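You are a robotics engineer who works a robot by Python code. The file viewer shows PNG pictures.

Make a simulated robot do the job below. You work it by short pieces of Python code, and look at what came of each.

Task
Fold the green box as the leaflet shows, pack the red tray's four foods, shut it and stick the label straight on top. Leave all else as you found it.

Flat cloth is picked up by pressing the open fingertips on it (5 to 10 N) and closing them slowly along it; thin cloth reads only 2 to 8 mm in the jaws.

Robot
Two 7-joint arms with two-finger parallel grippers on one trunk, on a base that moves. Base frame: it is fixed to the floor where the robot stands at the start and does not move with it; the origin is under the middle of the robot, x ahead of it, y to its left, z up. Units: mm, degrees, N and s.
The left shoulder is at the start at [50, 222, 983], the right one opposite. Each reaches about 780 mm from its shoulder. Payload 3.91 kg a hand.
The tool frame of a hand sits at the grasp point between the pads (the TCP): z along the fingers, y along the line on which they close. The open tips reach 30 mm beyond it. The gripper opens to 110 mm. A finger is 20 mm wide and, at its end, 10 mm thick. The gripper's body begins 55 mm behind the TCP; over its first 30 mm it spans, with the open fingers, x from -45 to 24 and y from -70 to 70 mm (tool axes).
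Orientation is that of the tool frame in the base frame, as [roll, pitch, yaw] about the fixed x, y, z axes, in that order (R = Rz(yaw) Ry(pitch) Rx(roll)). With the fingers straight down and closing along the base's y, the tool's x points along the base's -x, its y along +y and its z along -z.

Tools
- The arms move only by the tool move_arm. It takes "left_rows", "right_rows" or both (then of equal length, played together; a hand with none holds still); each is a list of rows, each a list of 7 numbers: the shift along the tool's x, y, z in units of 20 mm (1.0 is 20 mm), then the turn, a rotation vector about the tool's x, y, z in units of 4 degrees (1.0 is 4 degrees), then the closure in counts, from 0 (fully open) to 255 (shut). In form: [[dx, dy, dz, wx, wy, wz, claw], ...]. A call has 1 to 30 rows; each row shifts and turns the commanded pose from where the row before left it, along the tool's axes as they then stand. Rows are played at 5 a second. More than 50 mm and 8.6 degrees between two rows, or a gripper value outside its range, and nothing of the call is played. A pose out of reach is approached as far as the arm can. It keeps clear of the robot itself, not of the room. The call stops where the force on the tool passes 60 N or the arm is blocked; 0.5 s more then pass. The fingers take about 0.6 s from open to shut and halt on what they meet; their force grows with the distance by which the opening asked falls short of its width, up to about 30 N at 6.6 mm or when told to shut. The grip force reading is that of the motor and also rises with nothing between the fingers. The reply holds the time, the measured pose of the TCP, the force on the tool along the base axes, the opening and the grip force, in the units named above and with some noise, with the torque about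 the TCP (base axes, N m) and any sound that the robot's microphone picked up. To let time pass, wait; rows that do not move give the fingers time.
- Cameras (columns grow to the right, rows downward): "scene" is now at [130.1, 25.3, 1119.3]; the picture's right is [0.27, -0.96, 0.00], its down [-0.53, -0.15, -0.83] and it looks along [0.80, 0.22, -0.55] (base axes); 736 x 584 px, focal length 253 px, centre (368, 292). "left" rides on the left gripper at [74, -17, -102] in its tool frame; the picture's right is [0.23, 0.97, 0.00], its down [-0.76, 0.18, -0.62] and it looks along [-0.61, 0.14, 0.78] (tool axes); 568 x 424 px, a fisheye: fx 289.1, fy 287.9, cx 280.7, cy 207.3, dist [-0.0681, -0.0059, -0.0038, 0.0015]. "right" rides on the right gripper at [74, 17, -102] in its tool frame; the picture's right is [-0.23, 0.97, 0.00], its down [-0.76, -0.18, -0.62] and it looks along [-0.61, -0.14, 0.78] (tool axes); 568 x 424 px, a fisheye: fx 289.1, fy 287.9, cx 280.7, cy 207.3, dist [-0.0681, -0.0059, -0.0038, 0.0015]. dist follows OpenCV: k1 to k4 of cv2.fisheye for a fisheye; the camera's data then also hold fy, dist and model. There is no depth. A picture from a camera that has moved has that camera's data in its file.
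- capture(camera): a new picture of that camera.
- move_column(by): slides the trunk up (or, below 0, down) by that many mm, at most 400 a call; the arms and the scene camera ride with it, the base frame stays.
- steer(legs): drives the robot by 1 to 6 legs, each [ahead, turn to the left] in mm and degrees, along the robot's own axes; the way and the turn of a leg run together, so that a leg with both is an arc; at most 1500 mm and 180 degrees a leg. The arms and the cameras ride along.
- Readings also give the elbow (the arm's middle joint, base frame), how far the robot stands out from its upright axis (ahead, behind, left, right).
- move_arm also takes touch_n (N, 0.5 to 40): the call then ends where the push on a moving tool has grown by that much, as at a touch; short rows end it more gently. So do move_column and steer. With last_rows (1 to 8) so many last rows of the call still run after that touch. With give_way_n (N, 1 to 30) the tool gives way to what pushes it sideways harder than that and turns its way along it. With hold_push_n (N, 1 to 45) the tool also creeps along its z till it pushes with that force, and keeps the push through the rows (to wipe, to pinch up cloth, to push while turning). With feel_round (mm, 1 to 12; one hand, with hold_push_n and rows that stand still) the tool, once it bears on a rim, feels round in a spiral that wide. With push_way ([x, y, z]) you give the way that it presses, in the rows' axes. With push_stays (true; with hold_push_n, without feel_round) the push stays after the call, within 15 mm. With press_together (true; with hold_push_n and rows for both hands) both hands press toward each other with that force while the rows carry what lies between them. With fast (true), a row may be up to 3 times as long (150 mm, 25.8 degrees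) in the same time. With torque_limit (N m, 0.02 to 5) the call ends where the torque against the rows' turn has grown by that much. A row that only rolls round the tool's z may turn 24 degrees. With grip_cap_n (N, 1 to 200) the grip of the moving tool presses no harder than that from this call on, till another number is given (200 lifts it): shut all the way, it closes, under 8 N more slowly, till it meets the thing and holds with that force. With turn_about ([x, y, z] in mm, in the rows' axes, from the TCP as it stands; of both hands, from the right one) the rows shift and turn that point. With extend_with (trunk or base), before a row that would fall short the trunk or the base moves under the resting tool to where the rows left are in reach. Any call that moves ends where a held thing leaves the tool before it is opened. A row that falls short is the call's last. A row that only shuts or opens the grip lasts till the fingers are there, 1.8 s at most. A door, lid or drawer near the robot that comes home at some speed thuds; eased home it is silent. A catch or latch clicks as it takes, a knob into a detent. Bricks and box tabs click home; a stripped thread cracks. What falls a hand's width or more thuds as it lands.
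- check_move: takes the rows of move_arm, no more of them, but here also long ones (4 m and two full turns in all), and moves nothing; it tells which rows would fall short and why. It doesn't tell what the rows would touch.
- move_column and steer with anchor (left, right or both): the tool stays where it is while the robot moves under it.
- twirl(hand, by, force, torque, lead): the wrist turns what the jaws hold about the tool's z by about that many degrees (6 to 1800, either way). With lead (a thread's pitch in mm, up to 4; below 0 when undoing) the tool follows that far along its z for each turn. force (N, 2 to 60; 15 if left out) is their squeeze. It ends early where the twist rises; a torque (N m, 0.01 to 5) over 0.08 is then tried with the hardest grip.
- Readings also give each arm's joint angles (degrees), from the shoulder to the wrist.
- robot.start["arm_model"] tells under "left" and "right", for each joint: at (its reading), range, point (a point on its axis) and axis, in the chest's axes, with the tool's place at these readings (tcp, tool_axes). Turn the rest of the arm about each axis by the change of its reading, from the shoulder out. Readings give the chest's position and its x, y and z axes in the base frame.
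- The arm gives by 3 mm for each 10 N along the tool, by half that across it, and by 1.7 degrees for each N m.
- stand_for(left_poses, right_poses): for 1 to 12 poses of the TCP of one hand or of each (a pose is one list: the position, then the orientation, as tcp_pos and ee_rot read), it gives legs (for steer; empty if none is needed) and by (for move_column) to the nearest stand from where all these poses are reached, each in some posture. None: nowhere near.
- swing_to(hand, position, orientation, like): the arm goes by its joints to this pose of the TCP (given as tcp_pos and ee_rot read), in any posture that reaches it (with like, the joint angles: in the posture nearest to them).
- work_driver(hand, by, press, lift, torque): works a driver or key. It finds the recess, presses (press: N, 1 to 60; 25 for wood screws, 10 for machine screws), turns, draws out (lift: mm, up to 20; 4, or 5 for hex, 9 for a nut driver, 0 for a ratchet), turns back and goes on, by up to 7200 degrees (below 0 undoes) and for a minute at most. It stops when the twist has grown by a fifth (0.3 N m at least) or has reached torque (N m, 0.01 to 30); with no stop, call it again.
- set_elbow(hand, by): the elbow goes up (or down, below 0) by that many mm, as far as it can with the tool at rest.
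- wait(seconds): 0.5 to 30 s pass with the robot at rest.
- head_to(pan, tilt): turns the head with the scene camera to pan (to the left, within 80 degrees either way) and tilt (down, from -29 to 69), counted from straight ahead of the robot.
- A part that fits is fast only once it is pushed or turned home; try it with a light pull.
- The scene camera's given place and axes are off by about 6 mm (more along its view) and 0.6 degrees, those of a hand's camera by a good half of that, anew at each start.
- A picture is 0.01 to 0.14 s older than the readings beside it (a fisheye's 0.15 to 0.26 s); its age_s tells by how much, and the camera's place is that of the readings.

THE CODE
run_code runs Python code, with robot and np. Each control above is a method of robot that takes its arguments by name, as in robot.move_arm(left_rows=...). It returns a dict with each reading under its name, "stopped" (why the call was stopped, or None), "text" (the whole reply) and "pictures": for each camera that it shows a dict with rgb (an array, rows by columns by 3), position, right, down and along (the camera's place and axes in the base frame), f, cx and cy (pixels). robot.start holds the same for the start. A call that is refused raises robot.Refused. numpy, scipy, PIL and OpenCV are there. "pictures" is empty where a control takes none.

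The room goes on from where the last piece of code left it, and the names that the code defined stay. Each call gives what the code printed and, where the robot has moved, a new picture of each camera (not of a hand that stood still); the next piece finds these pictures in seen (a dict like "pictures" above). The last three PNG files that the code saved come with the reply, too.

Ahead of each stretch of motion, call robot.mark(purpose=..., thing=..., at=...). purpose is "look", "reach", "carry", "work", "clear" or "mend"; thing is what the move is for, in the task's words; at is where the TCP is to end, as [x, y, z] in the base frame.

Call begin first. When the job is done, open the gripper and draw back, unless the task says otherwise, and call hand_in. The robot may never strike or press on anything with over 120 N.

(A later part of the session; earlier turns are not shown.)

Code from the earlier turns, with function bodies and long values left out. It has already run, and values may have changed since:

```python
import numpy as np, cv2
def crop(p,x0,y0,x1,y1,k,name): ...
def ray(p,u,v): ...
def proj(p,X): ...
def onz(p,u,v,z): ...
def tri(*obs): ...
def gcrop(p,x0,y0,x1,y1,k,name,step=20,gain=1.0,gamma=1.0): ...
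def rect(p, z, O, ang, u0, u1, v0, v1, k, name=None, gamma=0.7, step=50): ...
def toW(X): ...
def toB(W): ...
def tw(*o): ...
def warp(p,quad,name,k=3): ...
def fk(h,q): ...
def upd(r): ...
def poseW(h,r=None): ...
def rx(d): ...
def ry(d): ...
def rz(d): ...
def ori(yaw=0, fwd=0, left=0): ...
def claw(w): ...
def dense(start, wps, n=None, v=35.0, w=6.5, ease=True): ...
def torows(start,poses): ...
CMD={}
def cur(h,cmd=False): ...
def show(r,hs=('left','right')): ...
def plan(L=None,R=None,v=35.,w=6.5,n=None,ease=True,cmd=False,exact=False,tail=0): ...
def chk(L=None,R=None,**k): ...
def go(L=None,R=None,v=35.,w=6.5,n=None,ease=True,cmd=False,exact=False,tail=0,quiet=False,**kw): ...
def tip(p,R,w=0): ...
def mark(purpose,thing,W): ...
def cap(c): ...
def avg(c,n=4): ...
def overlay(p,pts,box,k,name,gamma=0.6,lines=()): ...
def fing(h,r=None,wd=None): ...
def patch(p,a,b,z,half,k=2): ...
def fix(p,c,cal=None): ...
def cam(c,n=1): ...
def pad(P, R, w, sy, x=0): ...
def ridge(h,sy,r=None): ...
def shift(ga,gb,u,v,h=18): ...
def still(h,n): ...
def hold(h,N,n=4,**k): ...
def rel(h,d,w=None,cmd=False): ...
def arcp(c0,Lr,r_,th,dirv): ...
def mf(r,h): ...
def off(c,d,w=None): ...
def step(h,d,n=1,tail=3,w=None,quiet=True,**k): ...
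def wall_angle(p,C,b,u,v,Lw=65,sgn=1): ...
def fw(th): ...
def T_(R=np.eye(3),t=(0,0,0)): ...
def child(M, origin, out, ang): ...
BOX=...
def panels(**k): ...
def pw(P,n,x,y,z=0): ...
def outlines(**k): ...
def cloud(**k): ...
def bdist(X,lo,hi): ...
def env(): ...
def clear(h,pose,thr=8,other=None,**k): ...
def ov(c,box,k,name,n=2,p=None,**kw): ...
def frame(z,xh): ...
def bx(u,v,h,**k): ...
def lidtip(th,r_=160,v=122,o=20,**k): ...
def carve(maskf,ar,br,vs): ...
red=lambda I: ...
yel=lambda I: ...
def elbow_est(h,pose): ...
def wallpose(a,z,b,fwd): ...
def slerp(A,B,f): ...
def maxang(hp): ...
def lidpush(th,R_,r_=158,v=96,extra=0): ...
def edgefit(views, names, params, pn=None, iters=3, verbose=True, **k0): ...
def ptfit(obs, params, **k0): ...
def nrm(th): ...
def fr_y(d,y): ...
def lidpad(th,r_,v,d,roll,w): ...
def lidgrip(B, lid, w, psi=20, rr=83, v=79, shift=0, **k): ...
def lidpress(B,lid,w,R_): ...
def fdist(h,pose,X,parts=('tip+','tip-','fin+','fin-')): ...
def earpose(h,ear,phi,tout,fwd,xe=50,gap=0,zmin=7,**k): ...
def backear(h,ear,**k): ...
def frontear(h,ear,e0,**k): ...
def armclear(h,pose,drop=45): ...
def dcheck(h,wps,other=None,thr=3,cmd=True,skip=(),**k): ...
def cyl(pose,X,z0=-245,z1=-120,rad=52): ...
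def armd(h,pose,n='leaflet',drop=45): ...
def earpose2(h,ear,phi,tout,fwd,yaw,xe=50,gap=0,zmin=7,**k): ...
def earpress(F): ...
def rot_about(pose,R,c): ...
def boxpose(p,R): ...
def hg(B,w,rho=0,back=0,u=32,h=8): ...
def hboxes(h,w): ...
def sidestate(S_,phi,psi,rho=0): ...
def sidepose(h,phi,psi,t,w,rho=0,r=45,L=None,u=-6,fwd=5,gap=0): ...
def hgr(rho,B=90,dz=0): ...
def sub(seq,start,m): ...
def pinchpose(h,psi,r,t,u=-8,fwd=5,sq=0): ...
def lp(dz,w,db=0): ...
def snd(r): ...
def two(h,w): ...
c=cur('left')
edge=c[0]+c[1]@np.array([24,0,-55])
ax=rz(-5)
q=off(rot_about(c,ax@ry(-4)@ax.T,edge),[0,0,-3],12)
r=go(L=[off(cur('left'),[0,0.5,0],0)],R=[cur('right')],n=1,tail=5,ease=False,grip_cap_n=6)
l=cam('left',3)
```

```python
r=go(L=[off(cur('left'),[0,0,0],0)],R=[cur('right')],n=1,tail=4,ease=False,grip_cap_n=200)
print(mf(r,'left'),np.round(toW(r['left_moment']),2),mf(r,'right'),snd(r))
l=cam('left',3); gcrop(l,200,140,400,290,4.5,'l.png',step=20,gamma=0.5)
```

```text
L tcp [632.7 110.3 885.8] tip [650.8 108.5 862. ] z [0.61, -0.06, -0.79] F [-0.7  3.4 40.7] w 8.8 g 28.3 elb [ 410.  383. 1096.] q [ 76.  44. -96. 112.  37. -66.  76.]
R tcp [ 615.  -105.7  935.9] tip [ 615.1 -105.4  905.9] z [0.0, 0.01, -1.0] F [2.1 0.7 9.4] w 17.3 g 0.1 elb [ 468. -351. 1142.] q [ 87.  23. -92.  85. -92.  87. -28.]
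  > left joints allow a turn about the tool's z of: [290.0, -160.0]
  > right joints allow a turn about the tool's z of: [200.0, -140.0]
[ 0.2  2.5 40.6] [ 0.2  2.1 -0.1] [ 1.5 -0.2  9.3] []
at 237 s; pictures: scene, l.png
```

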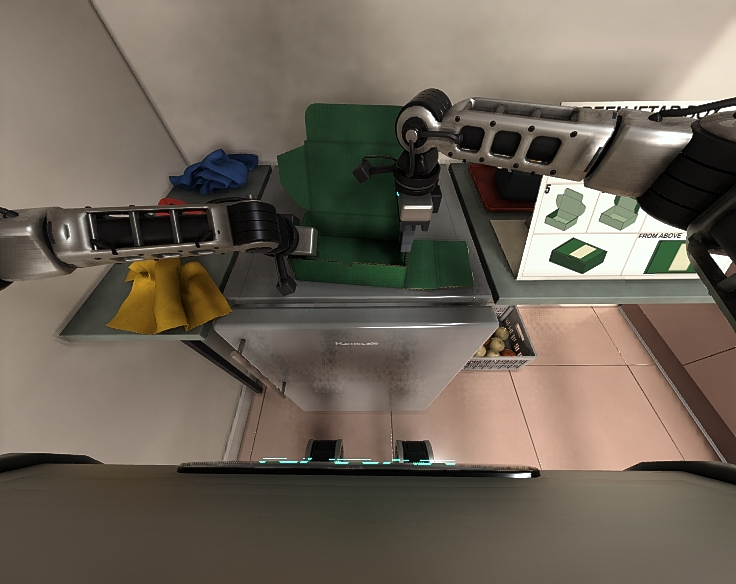

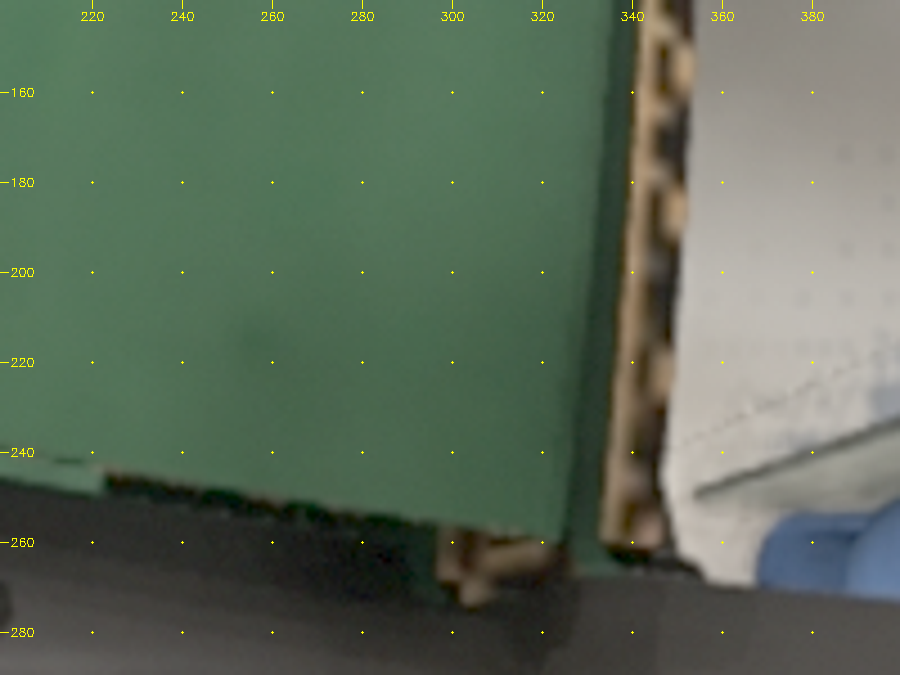

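```python
r=go(L=[off(cur('left'),[0,0,-1],0)],R=[cur('right')],n=1,tail=6,ease=False,grip_cap_n=4)
print(mf(r,'left'),np.round(toW(r['left_moment']),2),mf(r,'right'),snd(r))
l=cam('left',3); gcrop(l,200,140,400,290,4.5,'l.png',step=20,gamma=0.5)
r_=cam('right',4); gcrop(r_,140,60,480,220,3,'r.png',step=20,gamma=0.4)
```

```text
L tcp [632.3 109.9 885.5] tip [650.5 108.  861.7] z [0.61, -0.06, -0.79] F [ 1.8  2.6 41.4] w 9.5 g 5.6 elb [ 405.  381. 1096.] q [ 76.  44. -96. 112.  37. -66.  77.]
R tcp [ 614.9 -105.8  936. ] tip [ 614.9 -105.5  906. ] z [-0.0, 0.01, -1.0] F [0.7 0.4 9.8] w 17.4 g 0.0 elb [ 467. -355. 1140.] q [ 87.  23. -92.  85. -92.  87. -28.]
  > left joints allow a turn about the tool's z of: [290.0, -160.0]
  > right joints allow a turn about the tool's z of: [200.0, -140.0]
  > heard: click, click
[ 1.9  3.7 42.1] [ 0.3  2.1 -0.1] [1.5 0.1 9.2] ['heard: click, click']
at 238 s; pictures: scene, l.png, r.png
```

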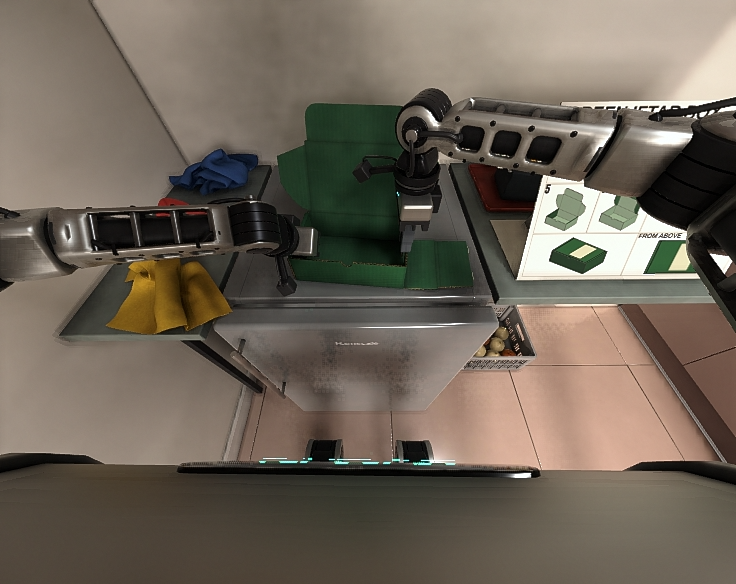

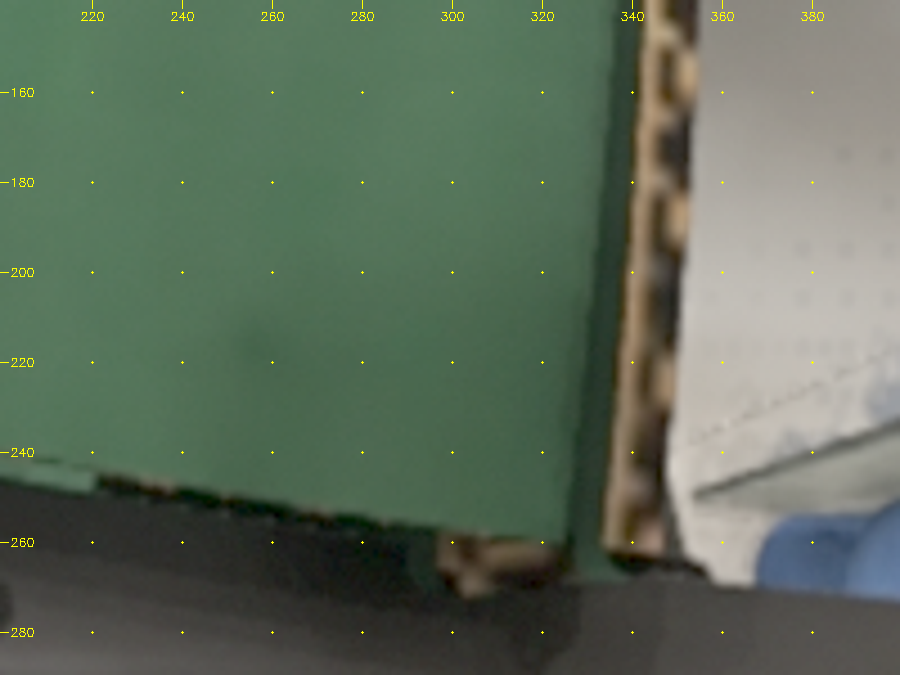

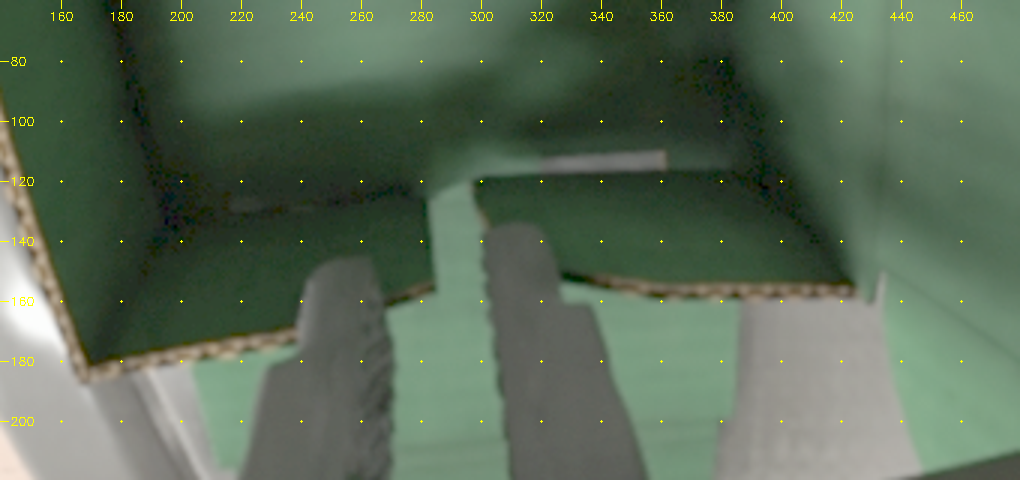

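```python
BOX.update(oL=90,sL=78,iL=102,F=87,B=86,lid=-20,rv=112,oR=6,eFR=89,eBR=90)
pl,Rl=poseW('left'); tl=pl+30*Rl[:,2]
Rc=rz(-5)@ori(fwd=41.0); CMD['left']=(pl+[0,-1,-21],Rc,0)
pr,Rr=poseW('right'); CMD['right']=(pr-[0,0,5],Rr,18)
RYb=rz(-5)
HOLDL=tip(bx(4,109,11),RYb@ori(fwd=12),22)
print(np.round(tl),np.round(HOLDL[0]+30*HOLDL[1][:,2]))
# right pre-pose for a squared box
SQ=dict(a=616,b=2,yaw=0)
PRER=tip((614,-254,972),ori(fwd=5,left=4),0)
Lw=[(pl+[0,0,1],Rl,14),(pl+[0,0,4],Rl,22),tip((tl+HOLDL[0]+30*HOLDL[1][:,2])/2+[0,0,3],RYb@ori(fwd=24),22),HOLDL]
Rw=[(pr+[0,0,12],Rr,18),(pr+[0,-8,34],Rr,16),tip((614,-170,958),ori(yaw=-50,fwd=3,left=2),8),PRER]
dcheck('left',Lw[1:],other=cur('right'),skip=('iL','oL','sL')); dcheck('right',Rw,other=cur('left'),skip=('eFR','eBR')); chk(L=Lw,R=Rw,cmd=True)
mark('reach','right side wall of the green box',PRER[0])
r=go(L=Lw[:2],R=[cur('right',True)],cmd=True,n=4,ease=False,quiet=True,grip_cap_n=200); print(snd(r),mf(r,'left'),r['stopped'])
r=go(L=Lw[2:],R=Rw,cmd=True,v=25,w=8,tail=1); print(snd(r))
s=cam('scene',3); l=cam('left',2); r_=cam('right',2)
ov('scene',(242,100,522,310),3.6,'s.png',p=s); ov('left',(0,0,568,424),1.6,'l.png',p=l); ov('right',(0,0,568,424),1.6,'r.png',p=r_)
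```

```text
[650. 108. 862.] [641. 109. 862.]
dcheck left ['0/13 tip+/base -1; tip-/base -4; fin+/base 1; fin-/base 1; body/F -4; fin+/eFL 2; body/eFL -13; tip-/eBL 1; fin-/eBL 1; tip+/table -2; tip-/table -2; fin+/table 1; fin-/table 2', '1/13 tip+/base 3; tip-/base -2; body/eFL -6; tip+/table 0; tip-/table -1', '2/13 body/eFL 1']
dcheck right []
check(16): every row is in reach
[] [-0.4 -1.1  0.1] None
L tcp [635.7 112.5 891.7] tip [641.1 111.8 862.2] z [0.18, -0.02, -0.98] F [-0.5  0.   0. ] w 21.8 g 0.0 elb [ 435.  354. 1116.] q [ 82.  37. -93.  94.  74. -76.  55.]
R tcp [ 613.  -257.  1000.7] tip [ 615.4 -254.9  970.9] z [0.08, 0.07, -0.99] F [ 0.1  0.6 -0.3] w 0.0 g 21.6 elb [ 391. -471. 1163.] q [  91.   50.  -85.   98.  -89.   90. -132.]
  > left joints allow a turn about the tool's z of: [230.0, -120.0]
  > right joints allow a turn about the tool's z of: [300.0, -40.0]
[]
at 244 s; pictures: scene, right, left, s.png, l.png, r.png
```

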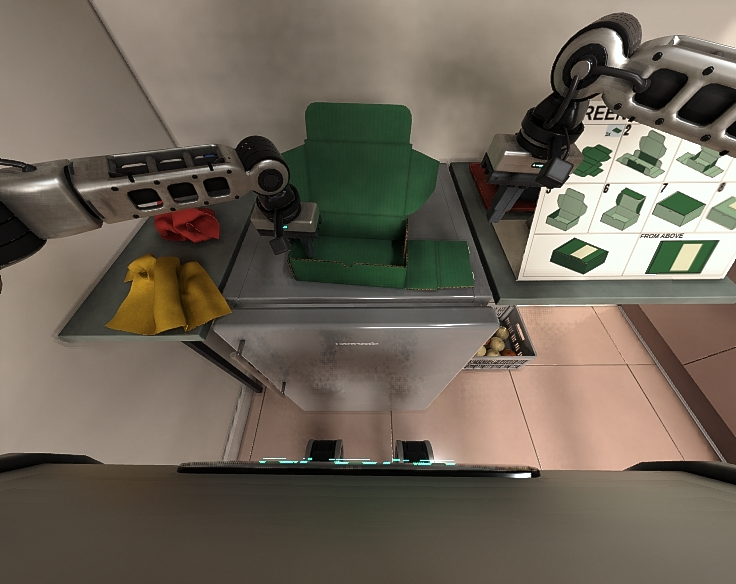

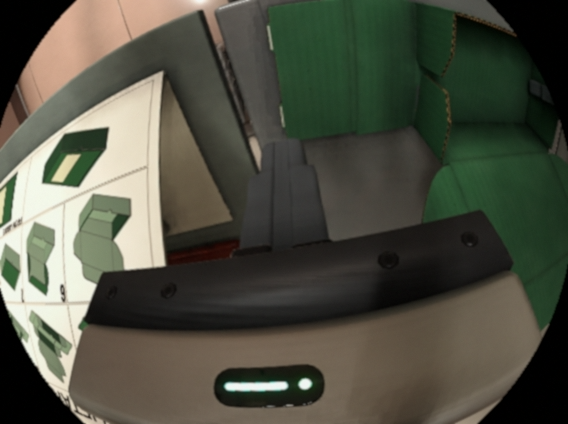

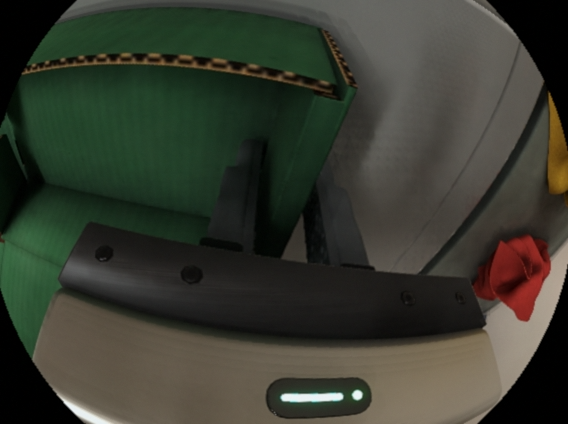

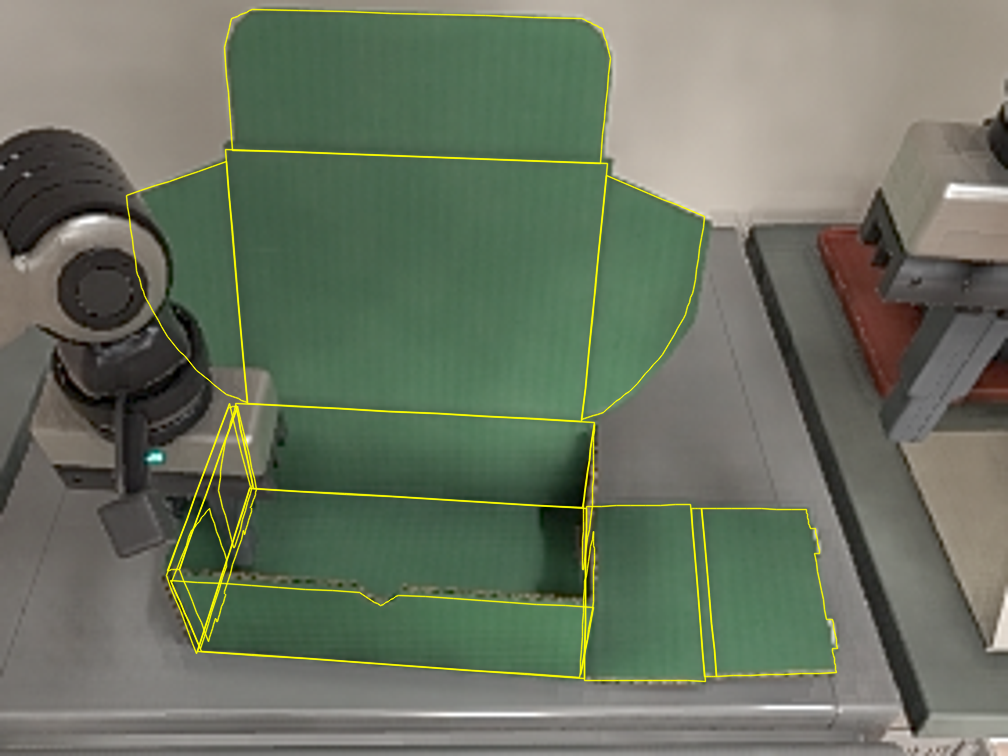

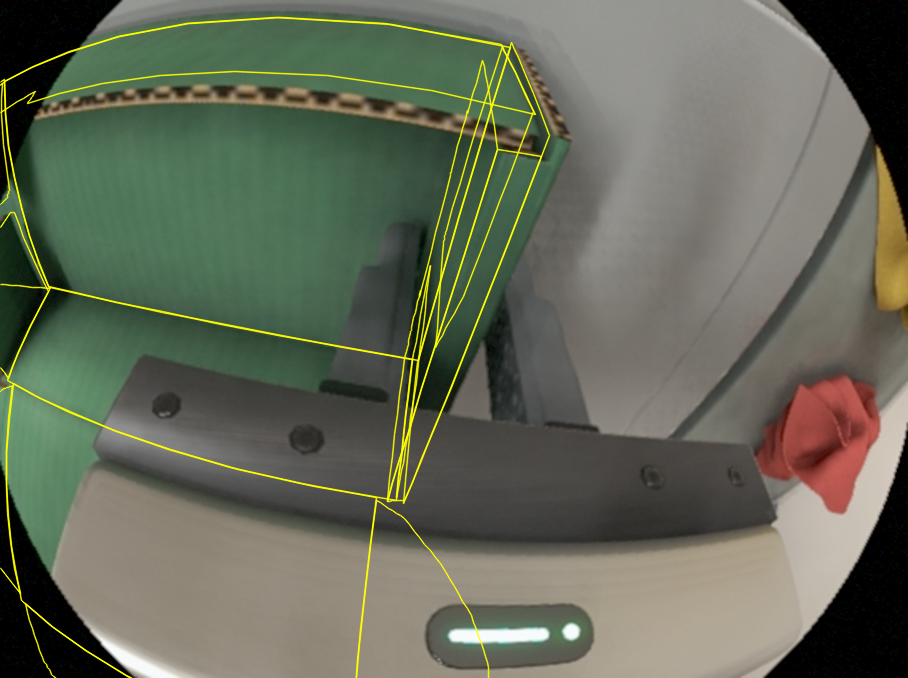

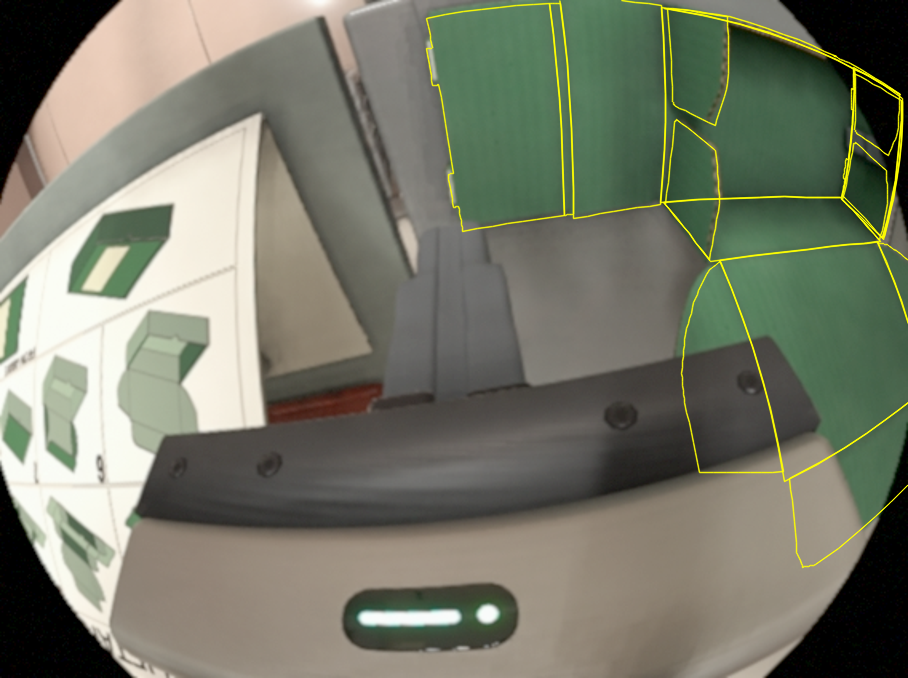

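```python
BOX.update(a=627.5,b=1.8,yaw=-4.8,F=89,B=87,lid=-21)
def bT(a,b,yaw,roll,rv=112):
    return T_(rz(yaw),(a,b,851))@T_(t=(0,rv,-1.5))@T_(rx(roll))@T_(t=(0,-rv,1.5))
pl,Rl=poseW('left'); GL=(pl+[0,0.7,0],Rl,0)
TrelL=np.linalg.inv(bT(BOX['a'],BOX['b'],BOX['yaw'],0))@T_(GL[1],GL[0])
def lgrip(a,b,yaw,roll,dz=0):
    T=bT(a,b,yaw,roll,113.5)@TrelL; return (T[:3,3]+[0,0,dz],T[:3,:3],0)
B0=dict(BOX); BOX.update(a=618,b=2,yaw=0)
RH=24
sw=[(RH,6,20,0),(19.5,19,20,0),(15,32,19,0),(10,46,18,0),(5,60,17,10)]
SWR=[sidepose('right',ph,0,t,w,-rho,L=34,gap=1 if i==0 else 0,u=-4) for i,(rho,ph,t,w) in enumerate(sw)]+[sidepose('right',75,0,17,34,r=38,u=-4),sidepose('right',90,0,17,58,r=42,u=-2,fwd=8)]
ROR=[sidepose('right',90,ps_,t,w,r=r__,u=u,fwd=fw) for ps_,t,w,r__,u,fw in ((15,17,66,46,1,11),(30,16,68,48,4,14),(45,15,68,48,7,17),(60,13,68,48,10,20),(75,11,66,47,13,23))]
def pp2(psi,r_,t,u,fwd):
    q=pinchpose('right',psi,r_,t,u=u,fwd=fwd); return off(q,[0,0,8*np.sin(np.radians(fwd))-1])
PPR=[pp2(*x) for x in ((92,48,9,16,26),(105,48,6,19,29),(120,48,3,22,32),(135,48,0,24,35),(150,48,0,25,37),(165,48,0,25,38))]
for q,k in SWR+ROR: print(k,np.round(q[0]+30*q[1][:,2]),q[2],clear('right',q,thr=7,other=lgrip(618,2,0,k['roll']),**k),'|',armclear('right',q))
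for q,ps_ in zip(PPR,(92,105,120,135,150,165)): print(ps_,np.round(q[0]+30*q[1][:,2]),round(q[2]),clear('right',q,thr=5,other=lgrip(618,2,0,0),**sidestate('R',90,ps_)))
for rho in (0,8,16,RH):
    q=lgrip(618,2,0,-rho); print(rho,clear('right',cur('right'),thr=12,roll=-rho),'|',np.round(q[0]+30*q[1][:,2]),clear('left',q,roll=-rho,thr=8).replace('eBL','').replace('eFL',''),armclear('left',q),elbow_est('left',q))
chk(R=[q for q,_ in SWR+ROR]+PPR); chk(L=[lgrip(618,2,0,-12),lgrip(618,2,0,-RH)])
```

```text
{'oR': 6, 'sR': 0, 'iR': 0, 'roll': -24} [ 617. -214.  972.] 0 fin+/iR 2 | 
{'oR': 19, 'sR': 0, 'iR': 0, 'roll': -19.5} [ 617. -208.  973.] 0 fin+/iR 1 | 
{'oR': 32, 'sR': 0, 'iR': 0, 'roll': -15} [ 617. -201.  971.] 0 fin+/iR 1 | 
{'oR': 46, 'sR': 0, 'iR': 0, 'roll': -10} [ 617. -189.  966.] 0 fin+/iR 1 | 
{'oR': 60, 'sR': 0, 'iR': 0, 'roll': -5} [ 617. -178.  956.] 10 fin+/iR 1 | 
{'oR': 75, 'sR': 0, 'iR': 0, 'roll': 0} [ 614. -171.  949.] 34 tip+/iR 6; fin+/iR 1 | 
{'oR': 90, 'sR': 0, 'iR': 0, 'roll': 0} [ 616. -150.  955.] 58 tip+/iR 1; fin+/iR 2 | 
{'oR': 90, 'sR': 15, 'iR': 0, 'roll': 0} [ 619. -139.  956.] 66 tip+/iR 1; fin+/iR 5 | 
{'oR': 90, 'sR': 30, 'iR': 0, 'roll': 0} [ 622. -128.  954.] 68 tip+/iR 1 | 
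{'oR': 90, 'sR': 45, 'iR': 0, 'roll': 0} [ 625. -116.  947.] 68 tip+/iR 1 | 
{'oR': 90, 'sR': 60, 'iR': 0, 'roll': 0} [ 628. -108.  939.] 68 tip+/iR 1 | 
{'oR': 90, 'sR': 75, 'iR': 0, 'roll': 0} [631. -98. 929.] 66 tip+/iR 1 | 
92 [634. -84. 915.] 56 tip-/eBR 5; tip-/oR 2; tip-/sR 4; tip+/iR 2
105 [637. -84. 907.] 54 tip-/eBR 5; tip-/oR 2; fin-/oR 4; tip-/sR 4; fin-/sR 4; tip+/iR 1
120 [640. -87. 897.] 49 tip-/eBR 5; tip-/oR 2; fin-/oR 3; tip-/sR 5; fin-/sR 4; tip+/iR 2
135 [642. -90. 888.] 42 tip-/oR 3; fin-/oR 3; fin-/sR 3; tip+/iR 2
150 [643. -95. 880.] 32 fin-/eFR 4; tip-/oR 3; fin-/oR 3; fin-/sR 3; tip+/iR 2
165 [ 643. -101.  875.] 21 fin-/eFR 4; tip-/oR 3; fin-/oR 3; fin-/sR 3; tip+/iR 2
0  | [622. 113. 862.] tip+/ 4; tip-/ -2; fin+/ 5; fin-/ -2; tip+/ 6; tip-/ -4; fin+/ 7; fin-/ -4; tip+/oL 1; tip-/oL 2; fin+/oL 1; fin-/oL 1; fin+/sL 1; fin-/sL -5; tip+/iL 7; tip-/iL -5; fin+/iL 7; fin-/iL -5  (array([ 430.,  358., 1116.]), 410)
8  | [622. 115. 862.] tip+/ 4; tip-/ -2; fin+/ 5; fin-/ -2; tip+/ 6; tip-/ -4; fin+/ 7; fin-/ -4; tip+/oL 1; tip-/oL 2; fin+/oL 1; fin-/oL 1; fin+/sL 1; fin-/sL -5; tip+/iL 7; tip-/iL -5; fin+/iL 7; fin-/iL -5  (array([ 414.,  379., 1115.]), 406)
16  | [622. 117. 862.] tip+/ 4; tip-/ -2; fin+/ 5; fin-/ -2; tip+/ 6; tip-/ -4; fin+/ 6; fin-/ -4; tip+/oL 1; tip-/oL 2; fin+/oL 1; fin-/oL 1; fin+/sL 1; fin-/sL -5; tip+/iL 7; tip-/iL -5; fin+/iL 7; fin-/iL -5; tip+/table 8  (array([ 397.,  397., 1111.]), 405)
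24  | [622. 119. 862.] tip+/ 4; tip-/ -2; fin+/ 4; fin-/ -2; tip+/ 6; tip-/ -4; fin+/ 6; fin-/ -4; tip+/oL 1; tip-/oL 2; fin+/oL 1; fin-/oL 1; fin+/sL 1; fin-/sL -5; tip+/iL 7; tip-/iL -4; fin+/iL 7; fin-/iL -5; tip+/table 6  (array([ 381.,  411., 1106.]), 408)
check(12): every row is in reach
check(5): every row is in reach
at 244 s; pictures: scene
```

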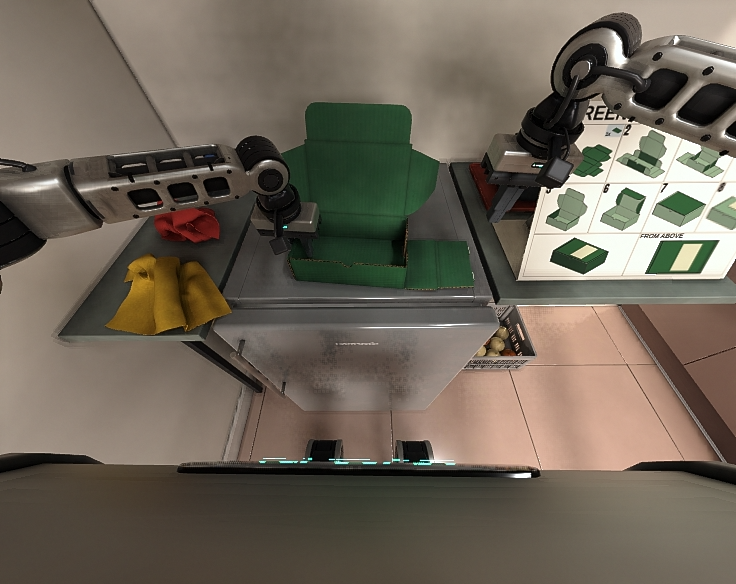

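```python
mark('work','green box (tip it to lift the right side wall)',lgrip(618,2,0,-RH)[0])
r=go(L=[GL],R=[cur('right')],n=1,tail=1,quiet=True,grip_cap_n=200); print(r['left_gripper_width'],mf(r,'left'))
wp=[lgrip(623,2,-2.5,-5,1),lgrip(619,2,-0.5,-12,1),lgrip(618,2,0,-18,0.5),lgrip(618,2,0,-RH,0)]
r=go(L=wp,R=[cur('right',True)],cmd=True,v=12,w=4,tail=2); print(snd(r))
s=cam('scene',3); r_=cam('right',2)
ov('scene',(200,30,550,340),3,'s.png',p=s,roll=-RH); ov('right',(0,0,568,424),1.6,'r.png',p=r_,roll=-RH)
```

```text
9.2 [0.6 0.4 0.5]
L tcp [616.1 129.8 888.9] tip [621.4 117.7 861.9] z [0.18, -0.4, -0.9] F [-0.3  0.1  2. ] w 9.2 g 30.1 elb [ 380.  410. 1099.] q [ 73.  52. -86. 100.  87. -58.  48.]
R tcp [ 612.9 -257.1 1000.6] tip [ 615.4 -255.   970.8] z [0.08, 0.07, -0.99] F [-0.3  0.2  0. ] w 0.0 g 21.5 elb [ 391. -468. 1166.] q [  91.   50.  -85.   98.  -89.   89. -132.]
  > left joints allow a turn about the tool's z of: [220.0, -120.0]
  > right joints allow a turn about the tool's z of: [300.0, -40.0]
[]
at 247 s; pictures: scene, left, s.png, r.png
```

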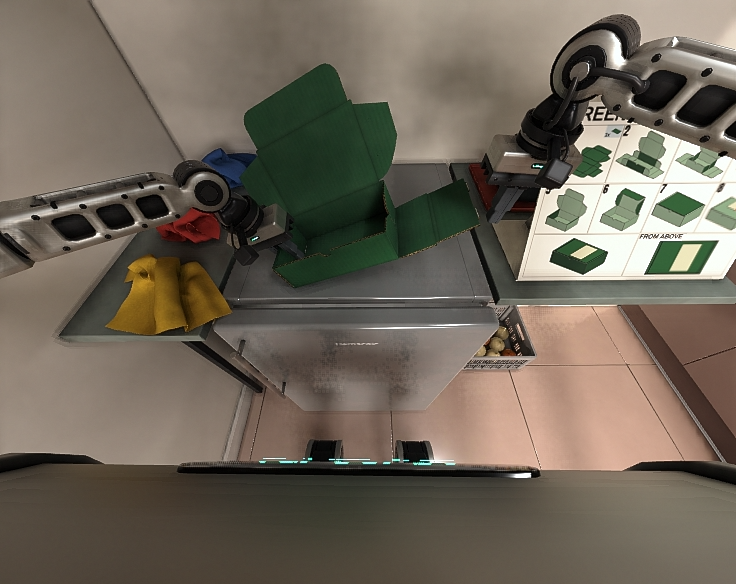

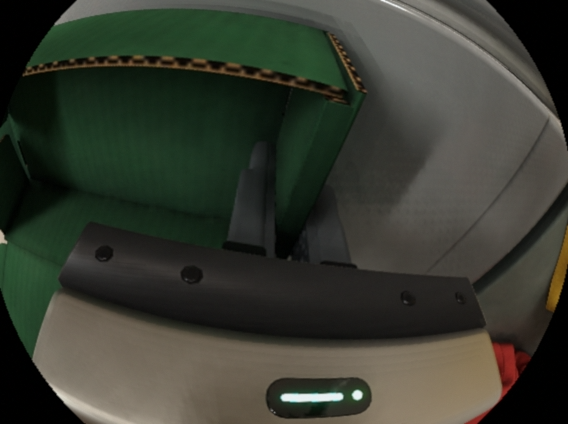

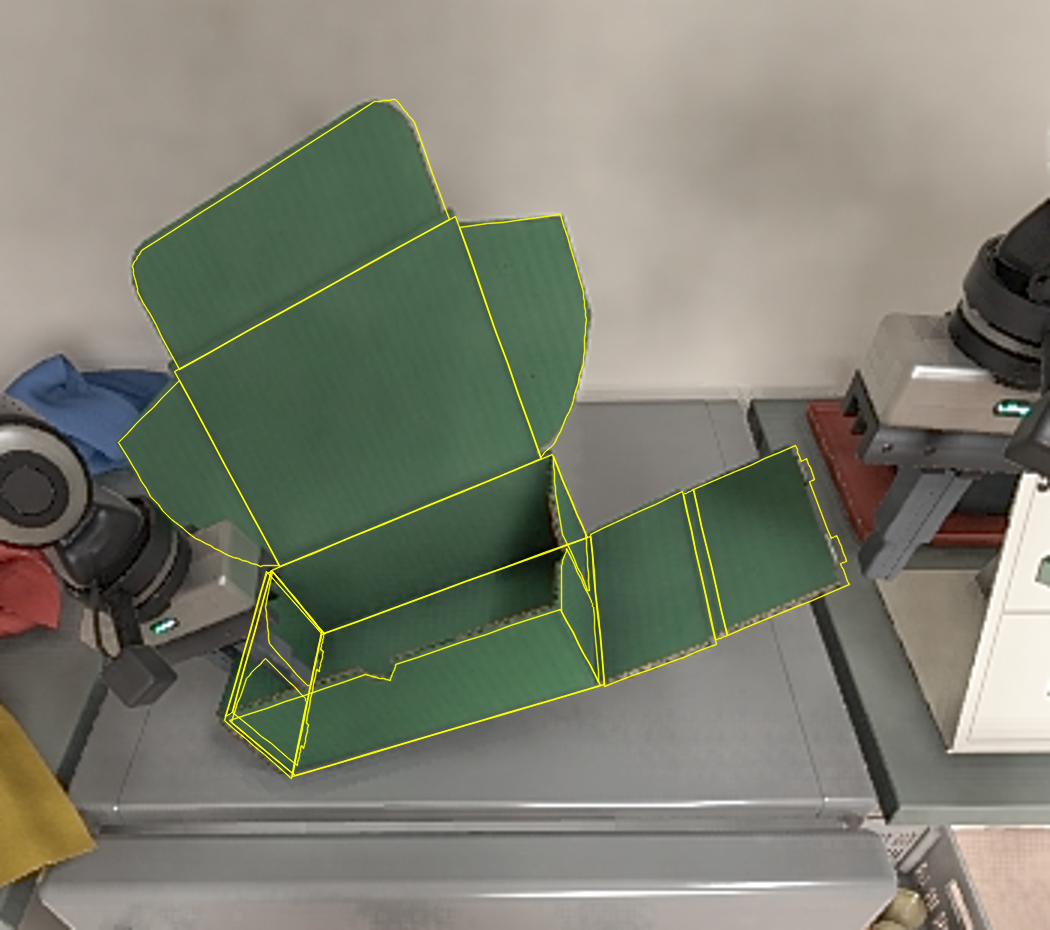

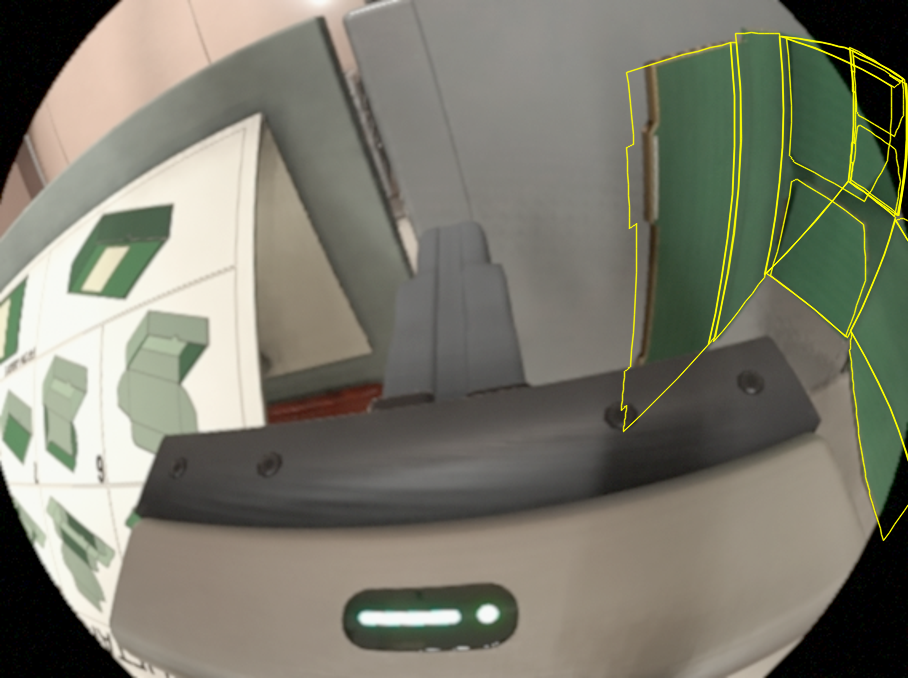

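```python
Rq=[off(q,[0,2.5 if i<5 else 0,0]) for i,(q,_) in enumerate(SWR)]
Lq=[lgrip(618,2,0,-RH),lgrip(618,2,0,-19.5),lgrip(618,2,0,-15),lgrip(618,2,0,-10),lgrip(618,2,0,-5,-1),lgrip(618,2,0,0,-4),lgrip(618,2,0,0.5,-7)]
m=[4,2,2,2,2,2,2]
mark('work','right side wall of the green box',Rq[-1][0])
r=go(R=sub(Rq,cur('right',True),m),L=sub(Lq,cur('left',True),m),cmd=True,exact=True,tail=2)
print(mf(r,'right'),mf(r,'left'),np.round(toW(r['left_moment']),2),snd(r))
s=cam('scene',3); r_=cam('right',2)
ov('scene',(242,100,522,310),3.6,'s.png',p=s,oR=90); ov('right',(0,0,568,424),1.6,'r.png',p=r_,oR=90)
```

```text
L tcp [616.6 114.5 890.1] tip [622.2 114.7 860.6] z [0.19, 0.01, -0.98] F [-1.5  2.8 14.2] w 9.2 g 29.6 elb [ 431.  355. 1118.] q [ 81.  38. -93.  99.  72. -78.  63.]
R tcp [ 611.  -159.1  982.5] tip [ 615.1 -150.5  954. ] z [0.14, 0.29, -0.95] F [-1.3 -0.5  0.7] w 58.2 g 0.2 elb [ 414. -443. 1146.] q [  86.   43.  -84.  101.  -89.   76. -122.]
  > left joints allow a turn about the tool's z of: [240.0, -110.0]
  > right joints allow a turn about the tool's z of: [290.0, -50.0]
[-0.3 -0.8 -0.6] [-1.6  2.4 14.2] [-0.   0.2 -0. ] []
at 252 s; pictures: scene, right, left, s.png, r.png
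```

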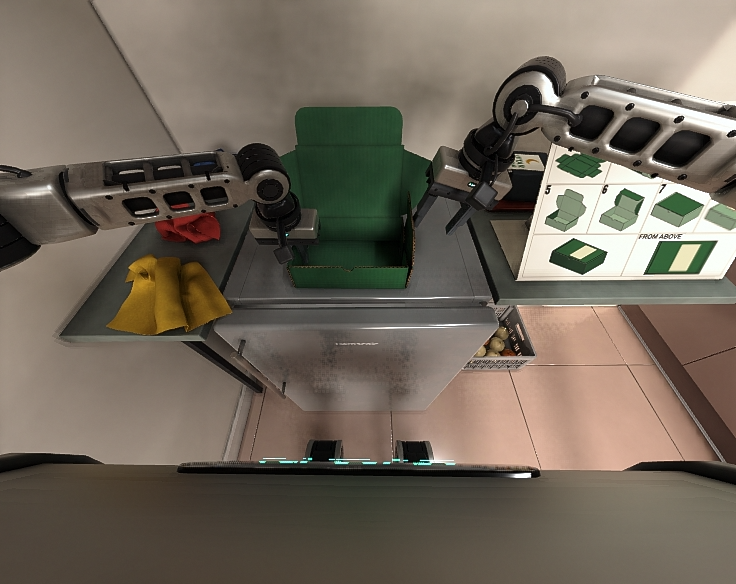

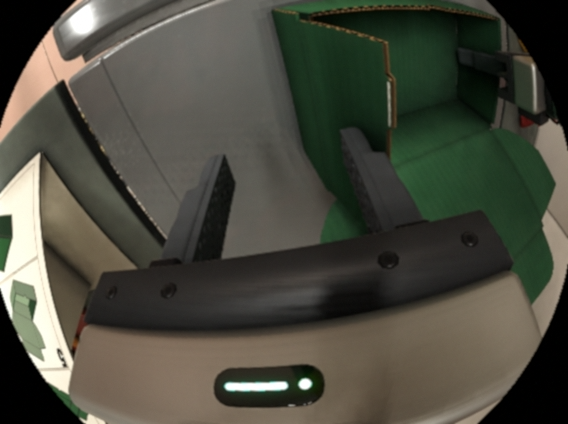

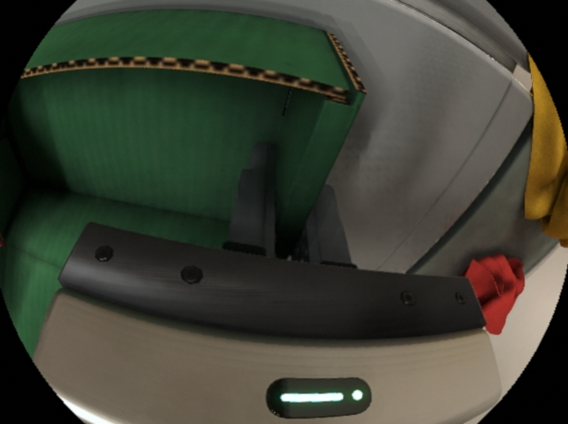

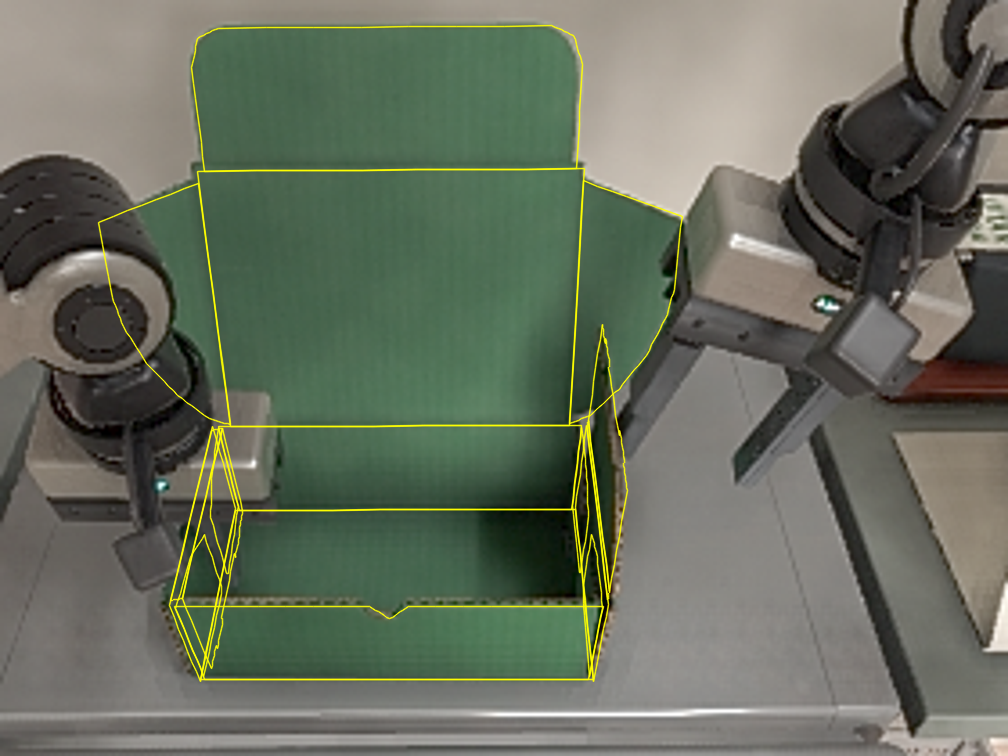

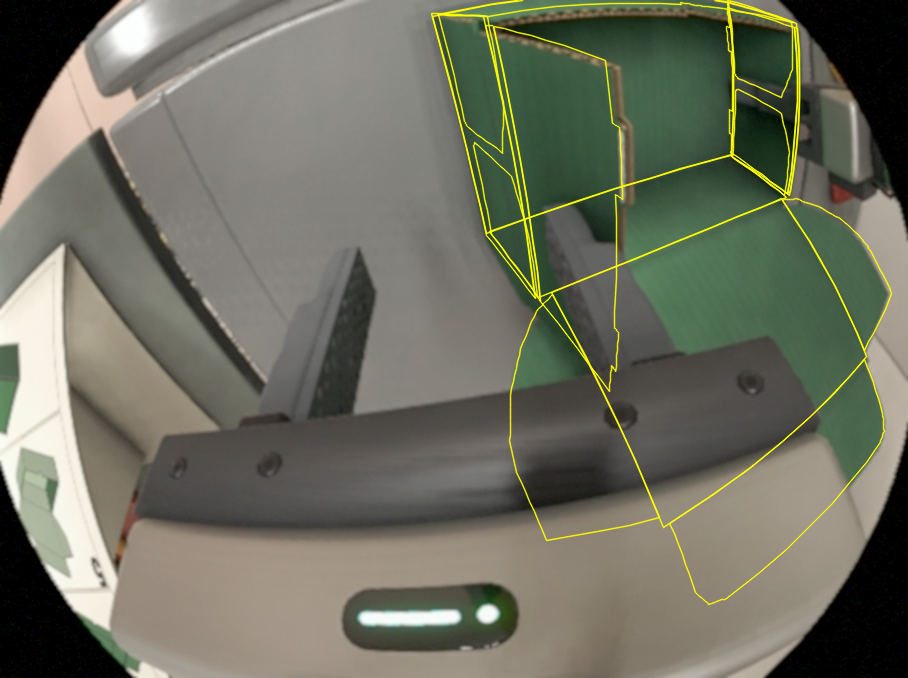

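```python
seq=[q for q,_ in ROR]+PPR[:4]
mark('work','right inner wall of the green box',seq[-1][0])
rr=sub(seq,cur('right'),2)
r=go(R=rr,L=[cur('left')]*len(rr),exact=True,tail=2)
print(mf(r,'right'),mf(r,'left'),np.round(toW(r['left_moment']),2),snd(r))
s=cam('scene',3); r_=cam('right',2); kk=sidestate('R',90,135)
ov('scene',(242,100,522,310),3.6,'s.png',p=s,**kk); ov('right',(0,0,568,424),1.6,'r.png',p=r_,**kk); gcrop(r_,130,60,430,260,3.3,'r2.png',step=0,gamma=0.55)
```

```text
L tcp [616.8 114.8 890.1] tip [622.3 115.1 860.6] z [0.18, 0.01, -0.98] F [-1.   2.4 14.4] w 9.2 g 29.5 elb [ 432.  354. 1120.] q [ 81.  38. -93.  99.  72. -78.  64.]
R tcp [625.7 -89.5 915. ] tip [643.  -89.5 890.5] z [0.58, -0.0, -0.82] F [-0.6 -2.   4. ] w 41.2 g 2.5 elb [ 459. -366. 1126.] q [  84.   26. -100.  107. -135.   77.  -90.]
  > left joints allow a turn about the tool's z of: [240.0, -110.0]
  > right joints allow a turn about the tool's z of: [290.0, -110.0]
[-0.4 -2.7  4.8] [-0.6  2.6 13.7] [0.  0.2 0.1] []
at 256 s; pictures: scene, right, s.png, r.png, r2.png
```

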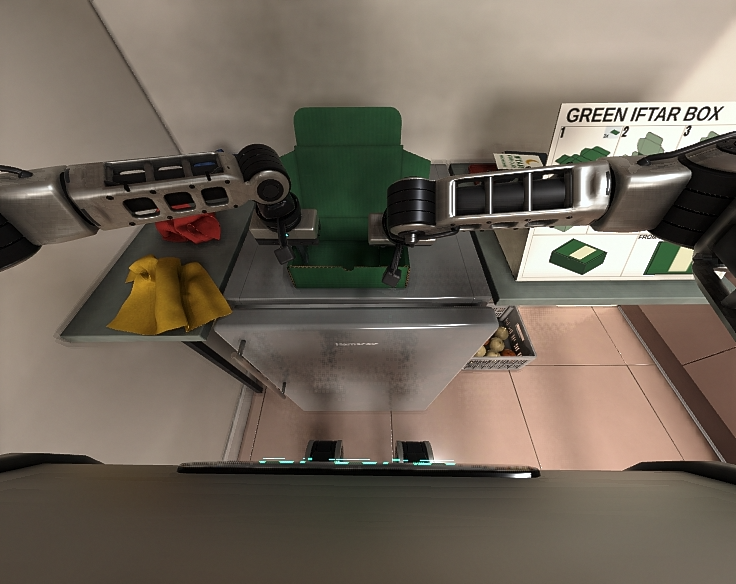

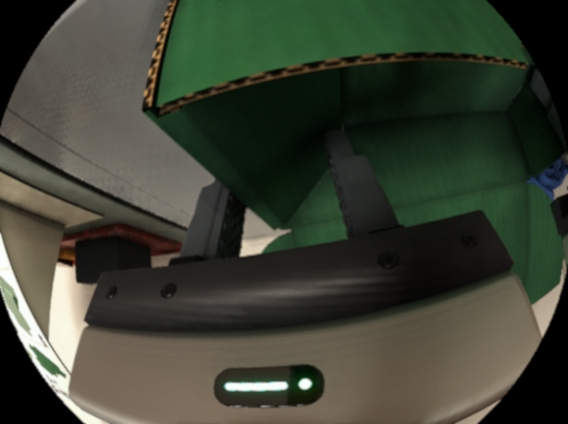

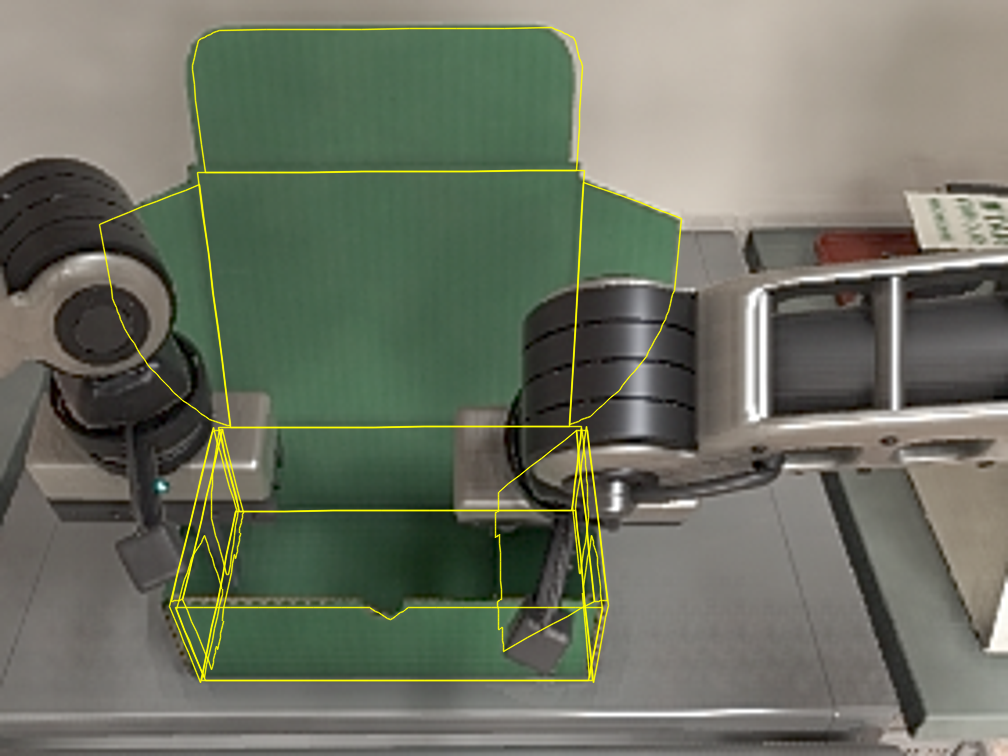

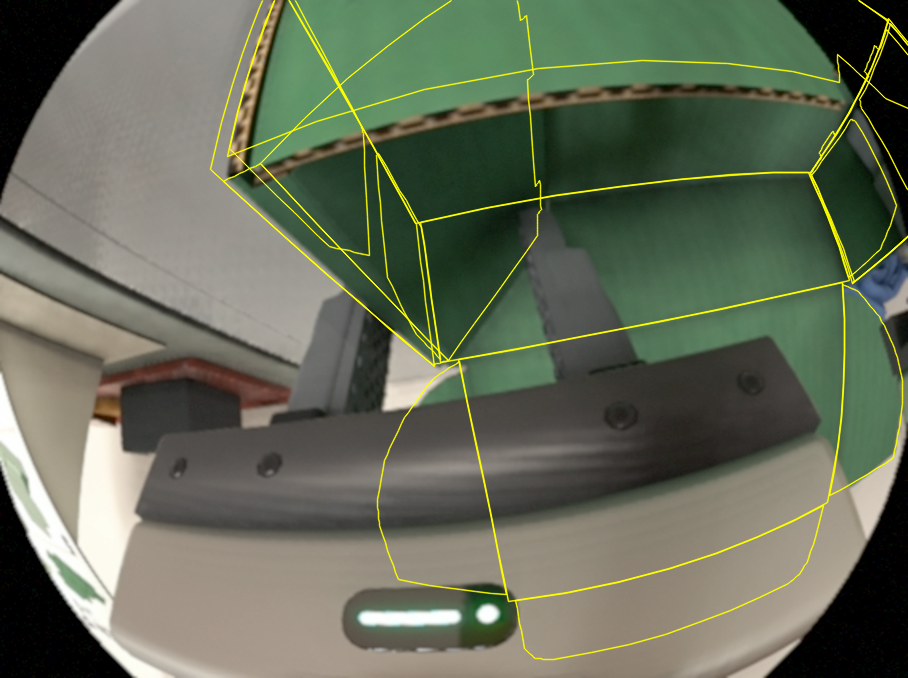

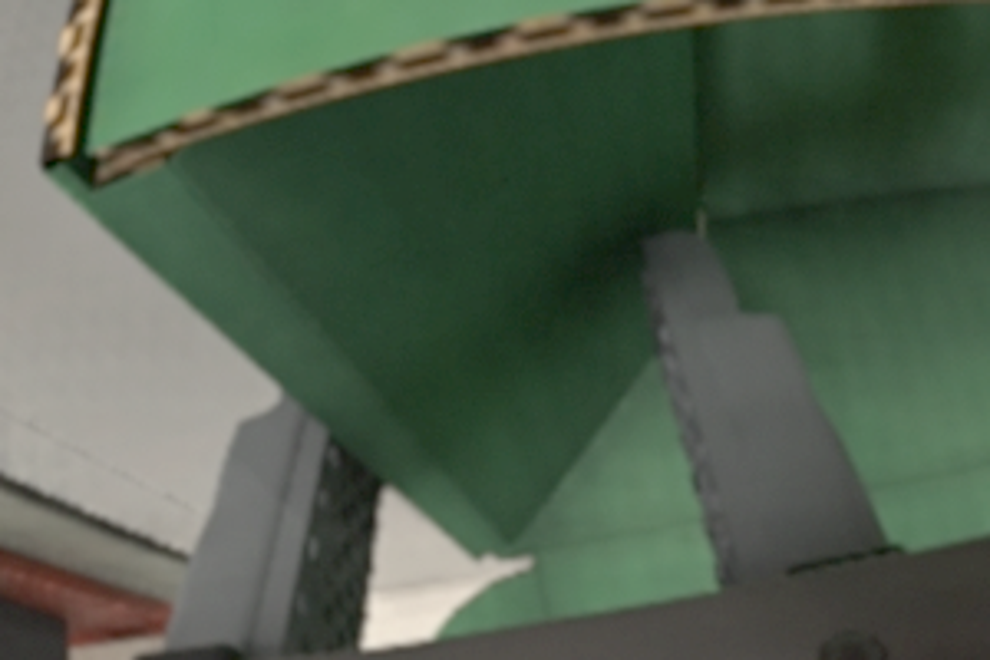

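```python
pr,Rr=poseW('right'); tr_=pr+30*Rr[:,2]
R38=PPR[5][1]
seq=[PPR[4],PPR[5],tip((643,-105.3,872),R38,13),tip((643,-106.3,870),R38,0)]
mark('work','right inner wall of the green box',seq[-1][0])
rr=sub(seq,cur('right'),[2,2,2,1])
r=go(R=rr,L=[cur('left')]*len(rr),exact=True,tail=3)
print(mf(r,'right'),mf(r,'left'),snd(r))
r_=cam('right',3); gcrop(r_,130,100,400,290,3.6,'r2.png',step=20,gamma=0.55)
```

```text
L tcp [617.3 116.  890.5] tip [622.8 116.3 861. ] z [0.18, 0.01, -0.98] F [ 2.5  2.5 12.3] w 9.2 g 29.7 elb [ 433.  352. 1118.] q [ 81.  38. -93.  99.  72. -78.  63.]
R tcp [ 624.6 -101.2  904.1] tip [ 643.5 -100.4  880.8] z [0.63, 0.02, -0.78] F [-1.5  3.9 24.1] w 18.5 g 23.2 elb [ 450. -384. 1117.] q [  82.   29. -102.  110. -142.   74.  -87.]
  > left joints allow a turn about the tool's z of: [240.0, -110.0]
  > right joints allow a turn about the tool's z of: [290.0, -120.0]
[-0.4  4.3 23.3] [ 2.3  3.3 12.5] []
at 258 s; pictures: scene, right, r2.png
```

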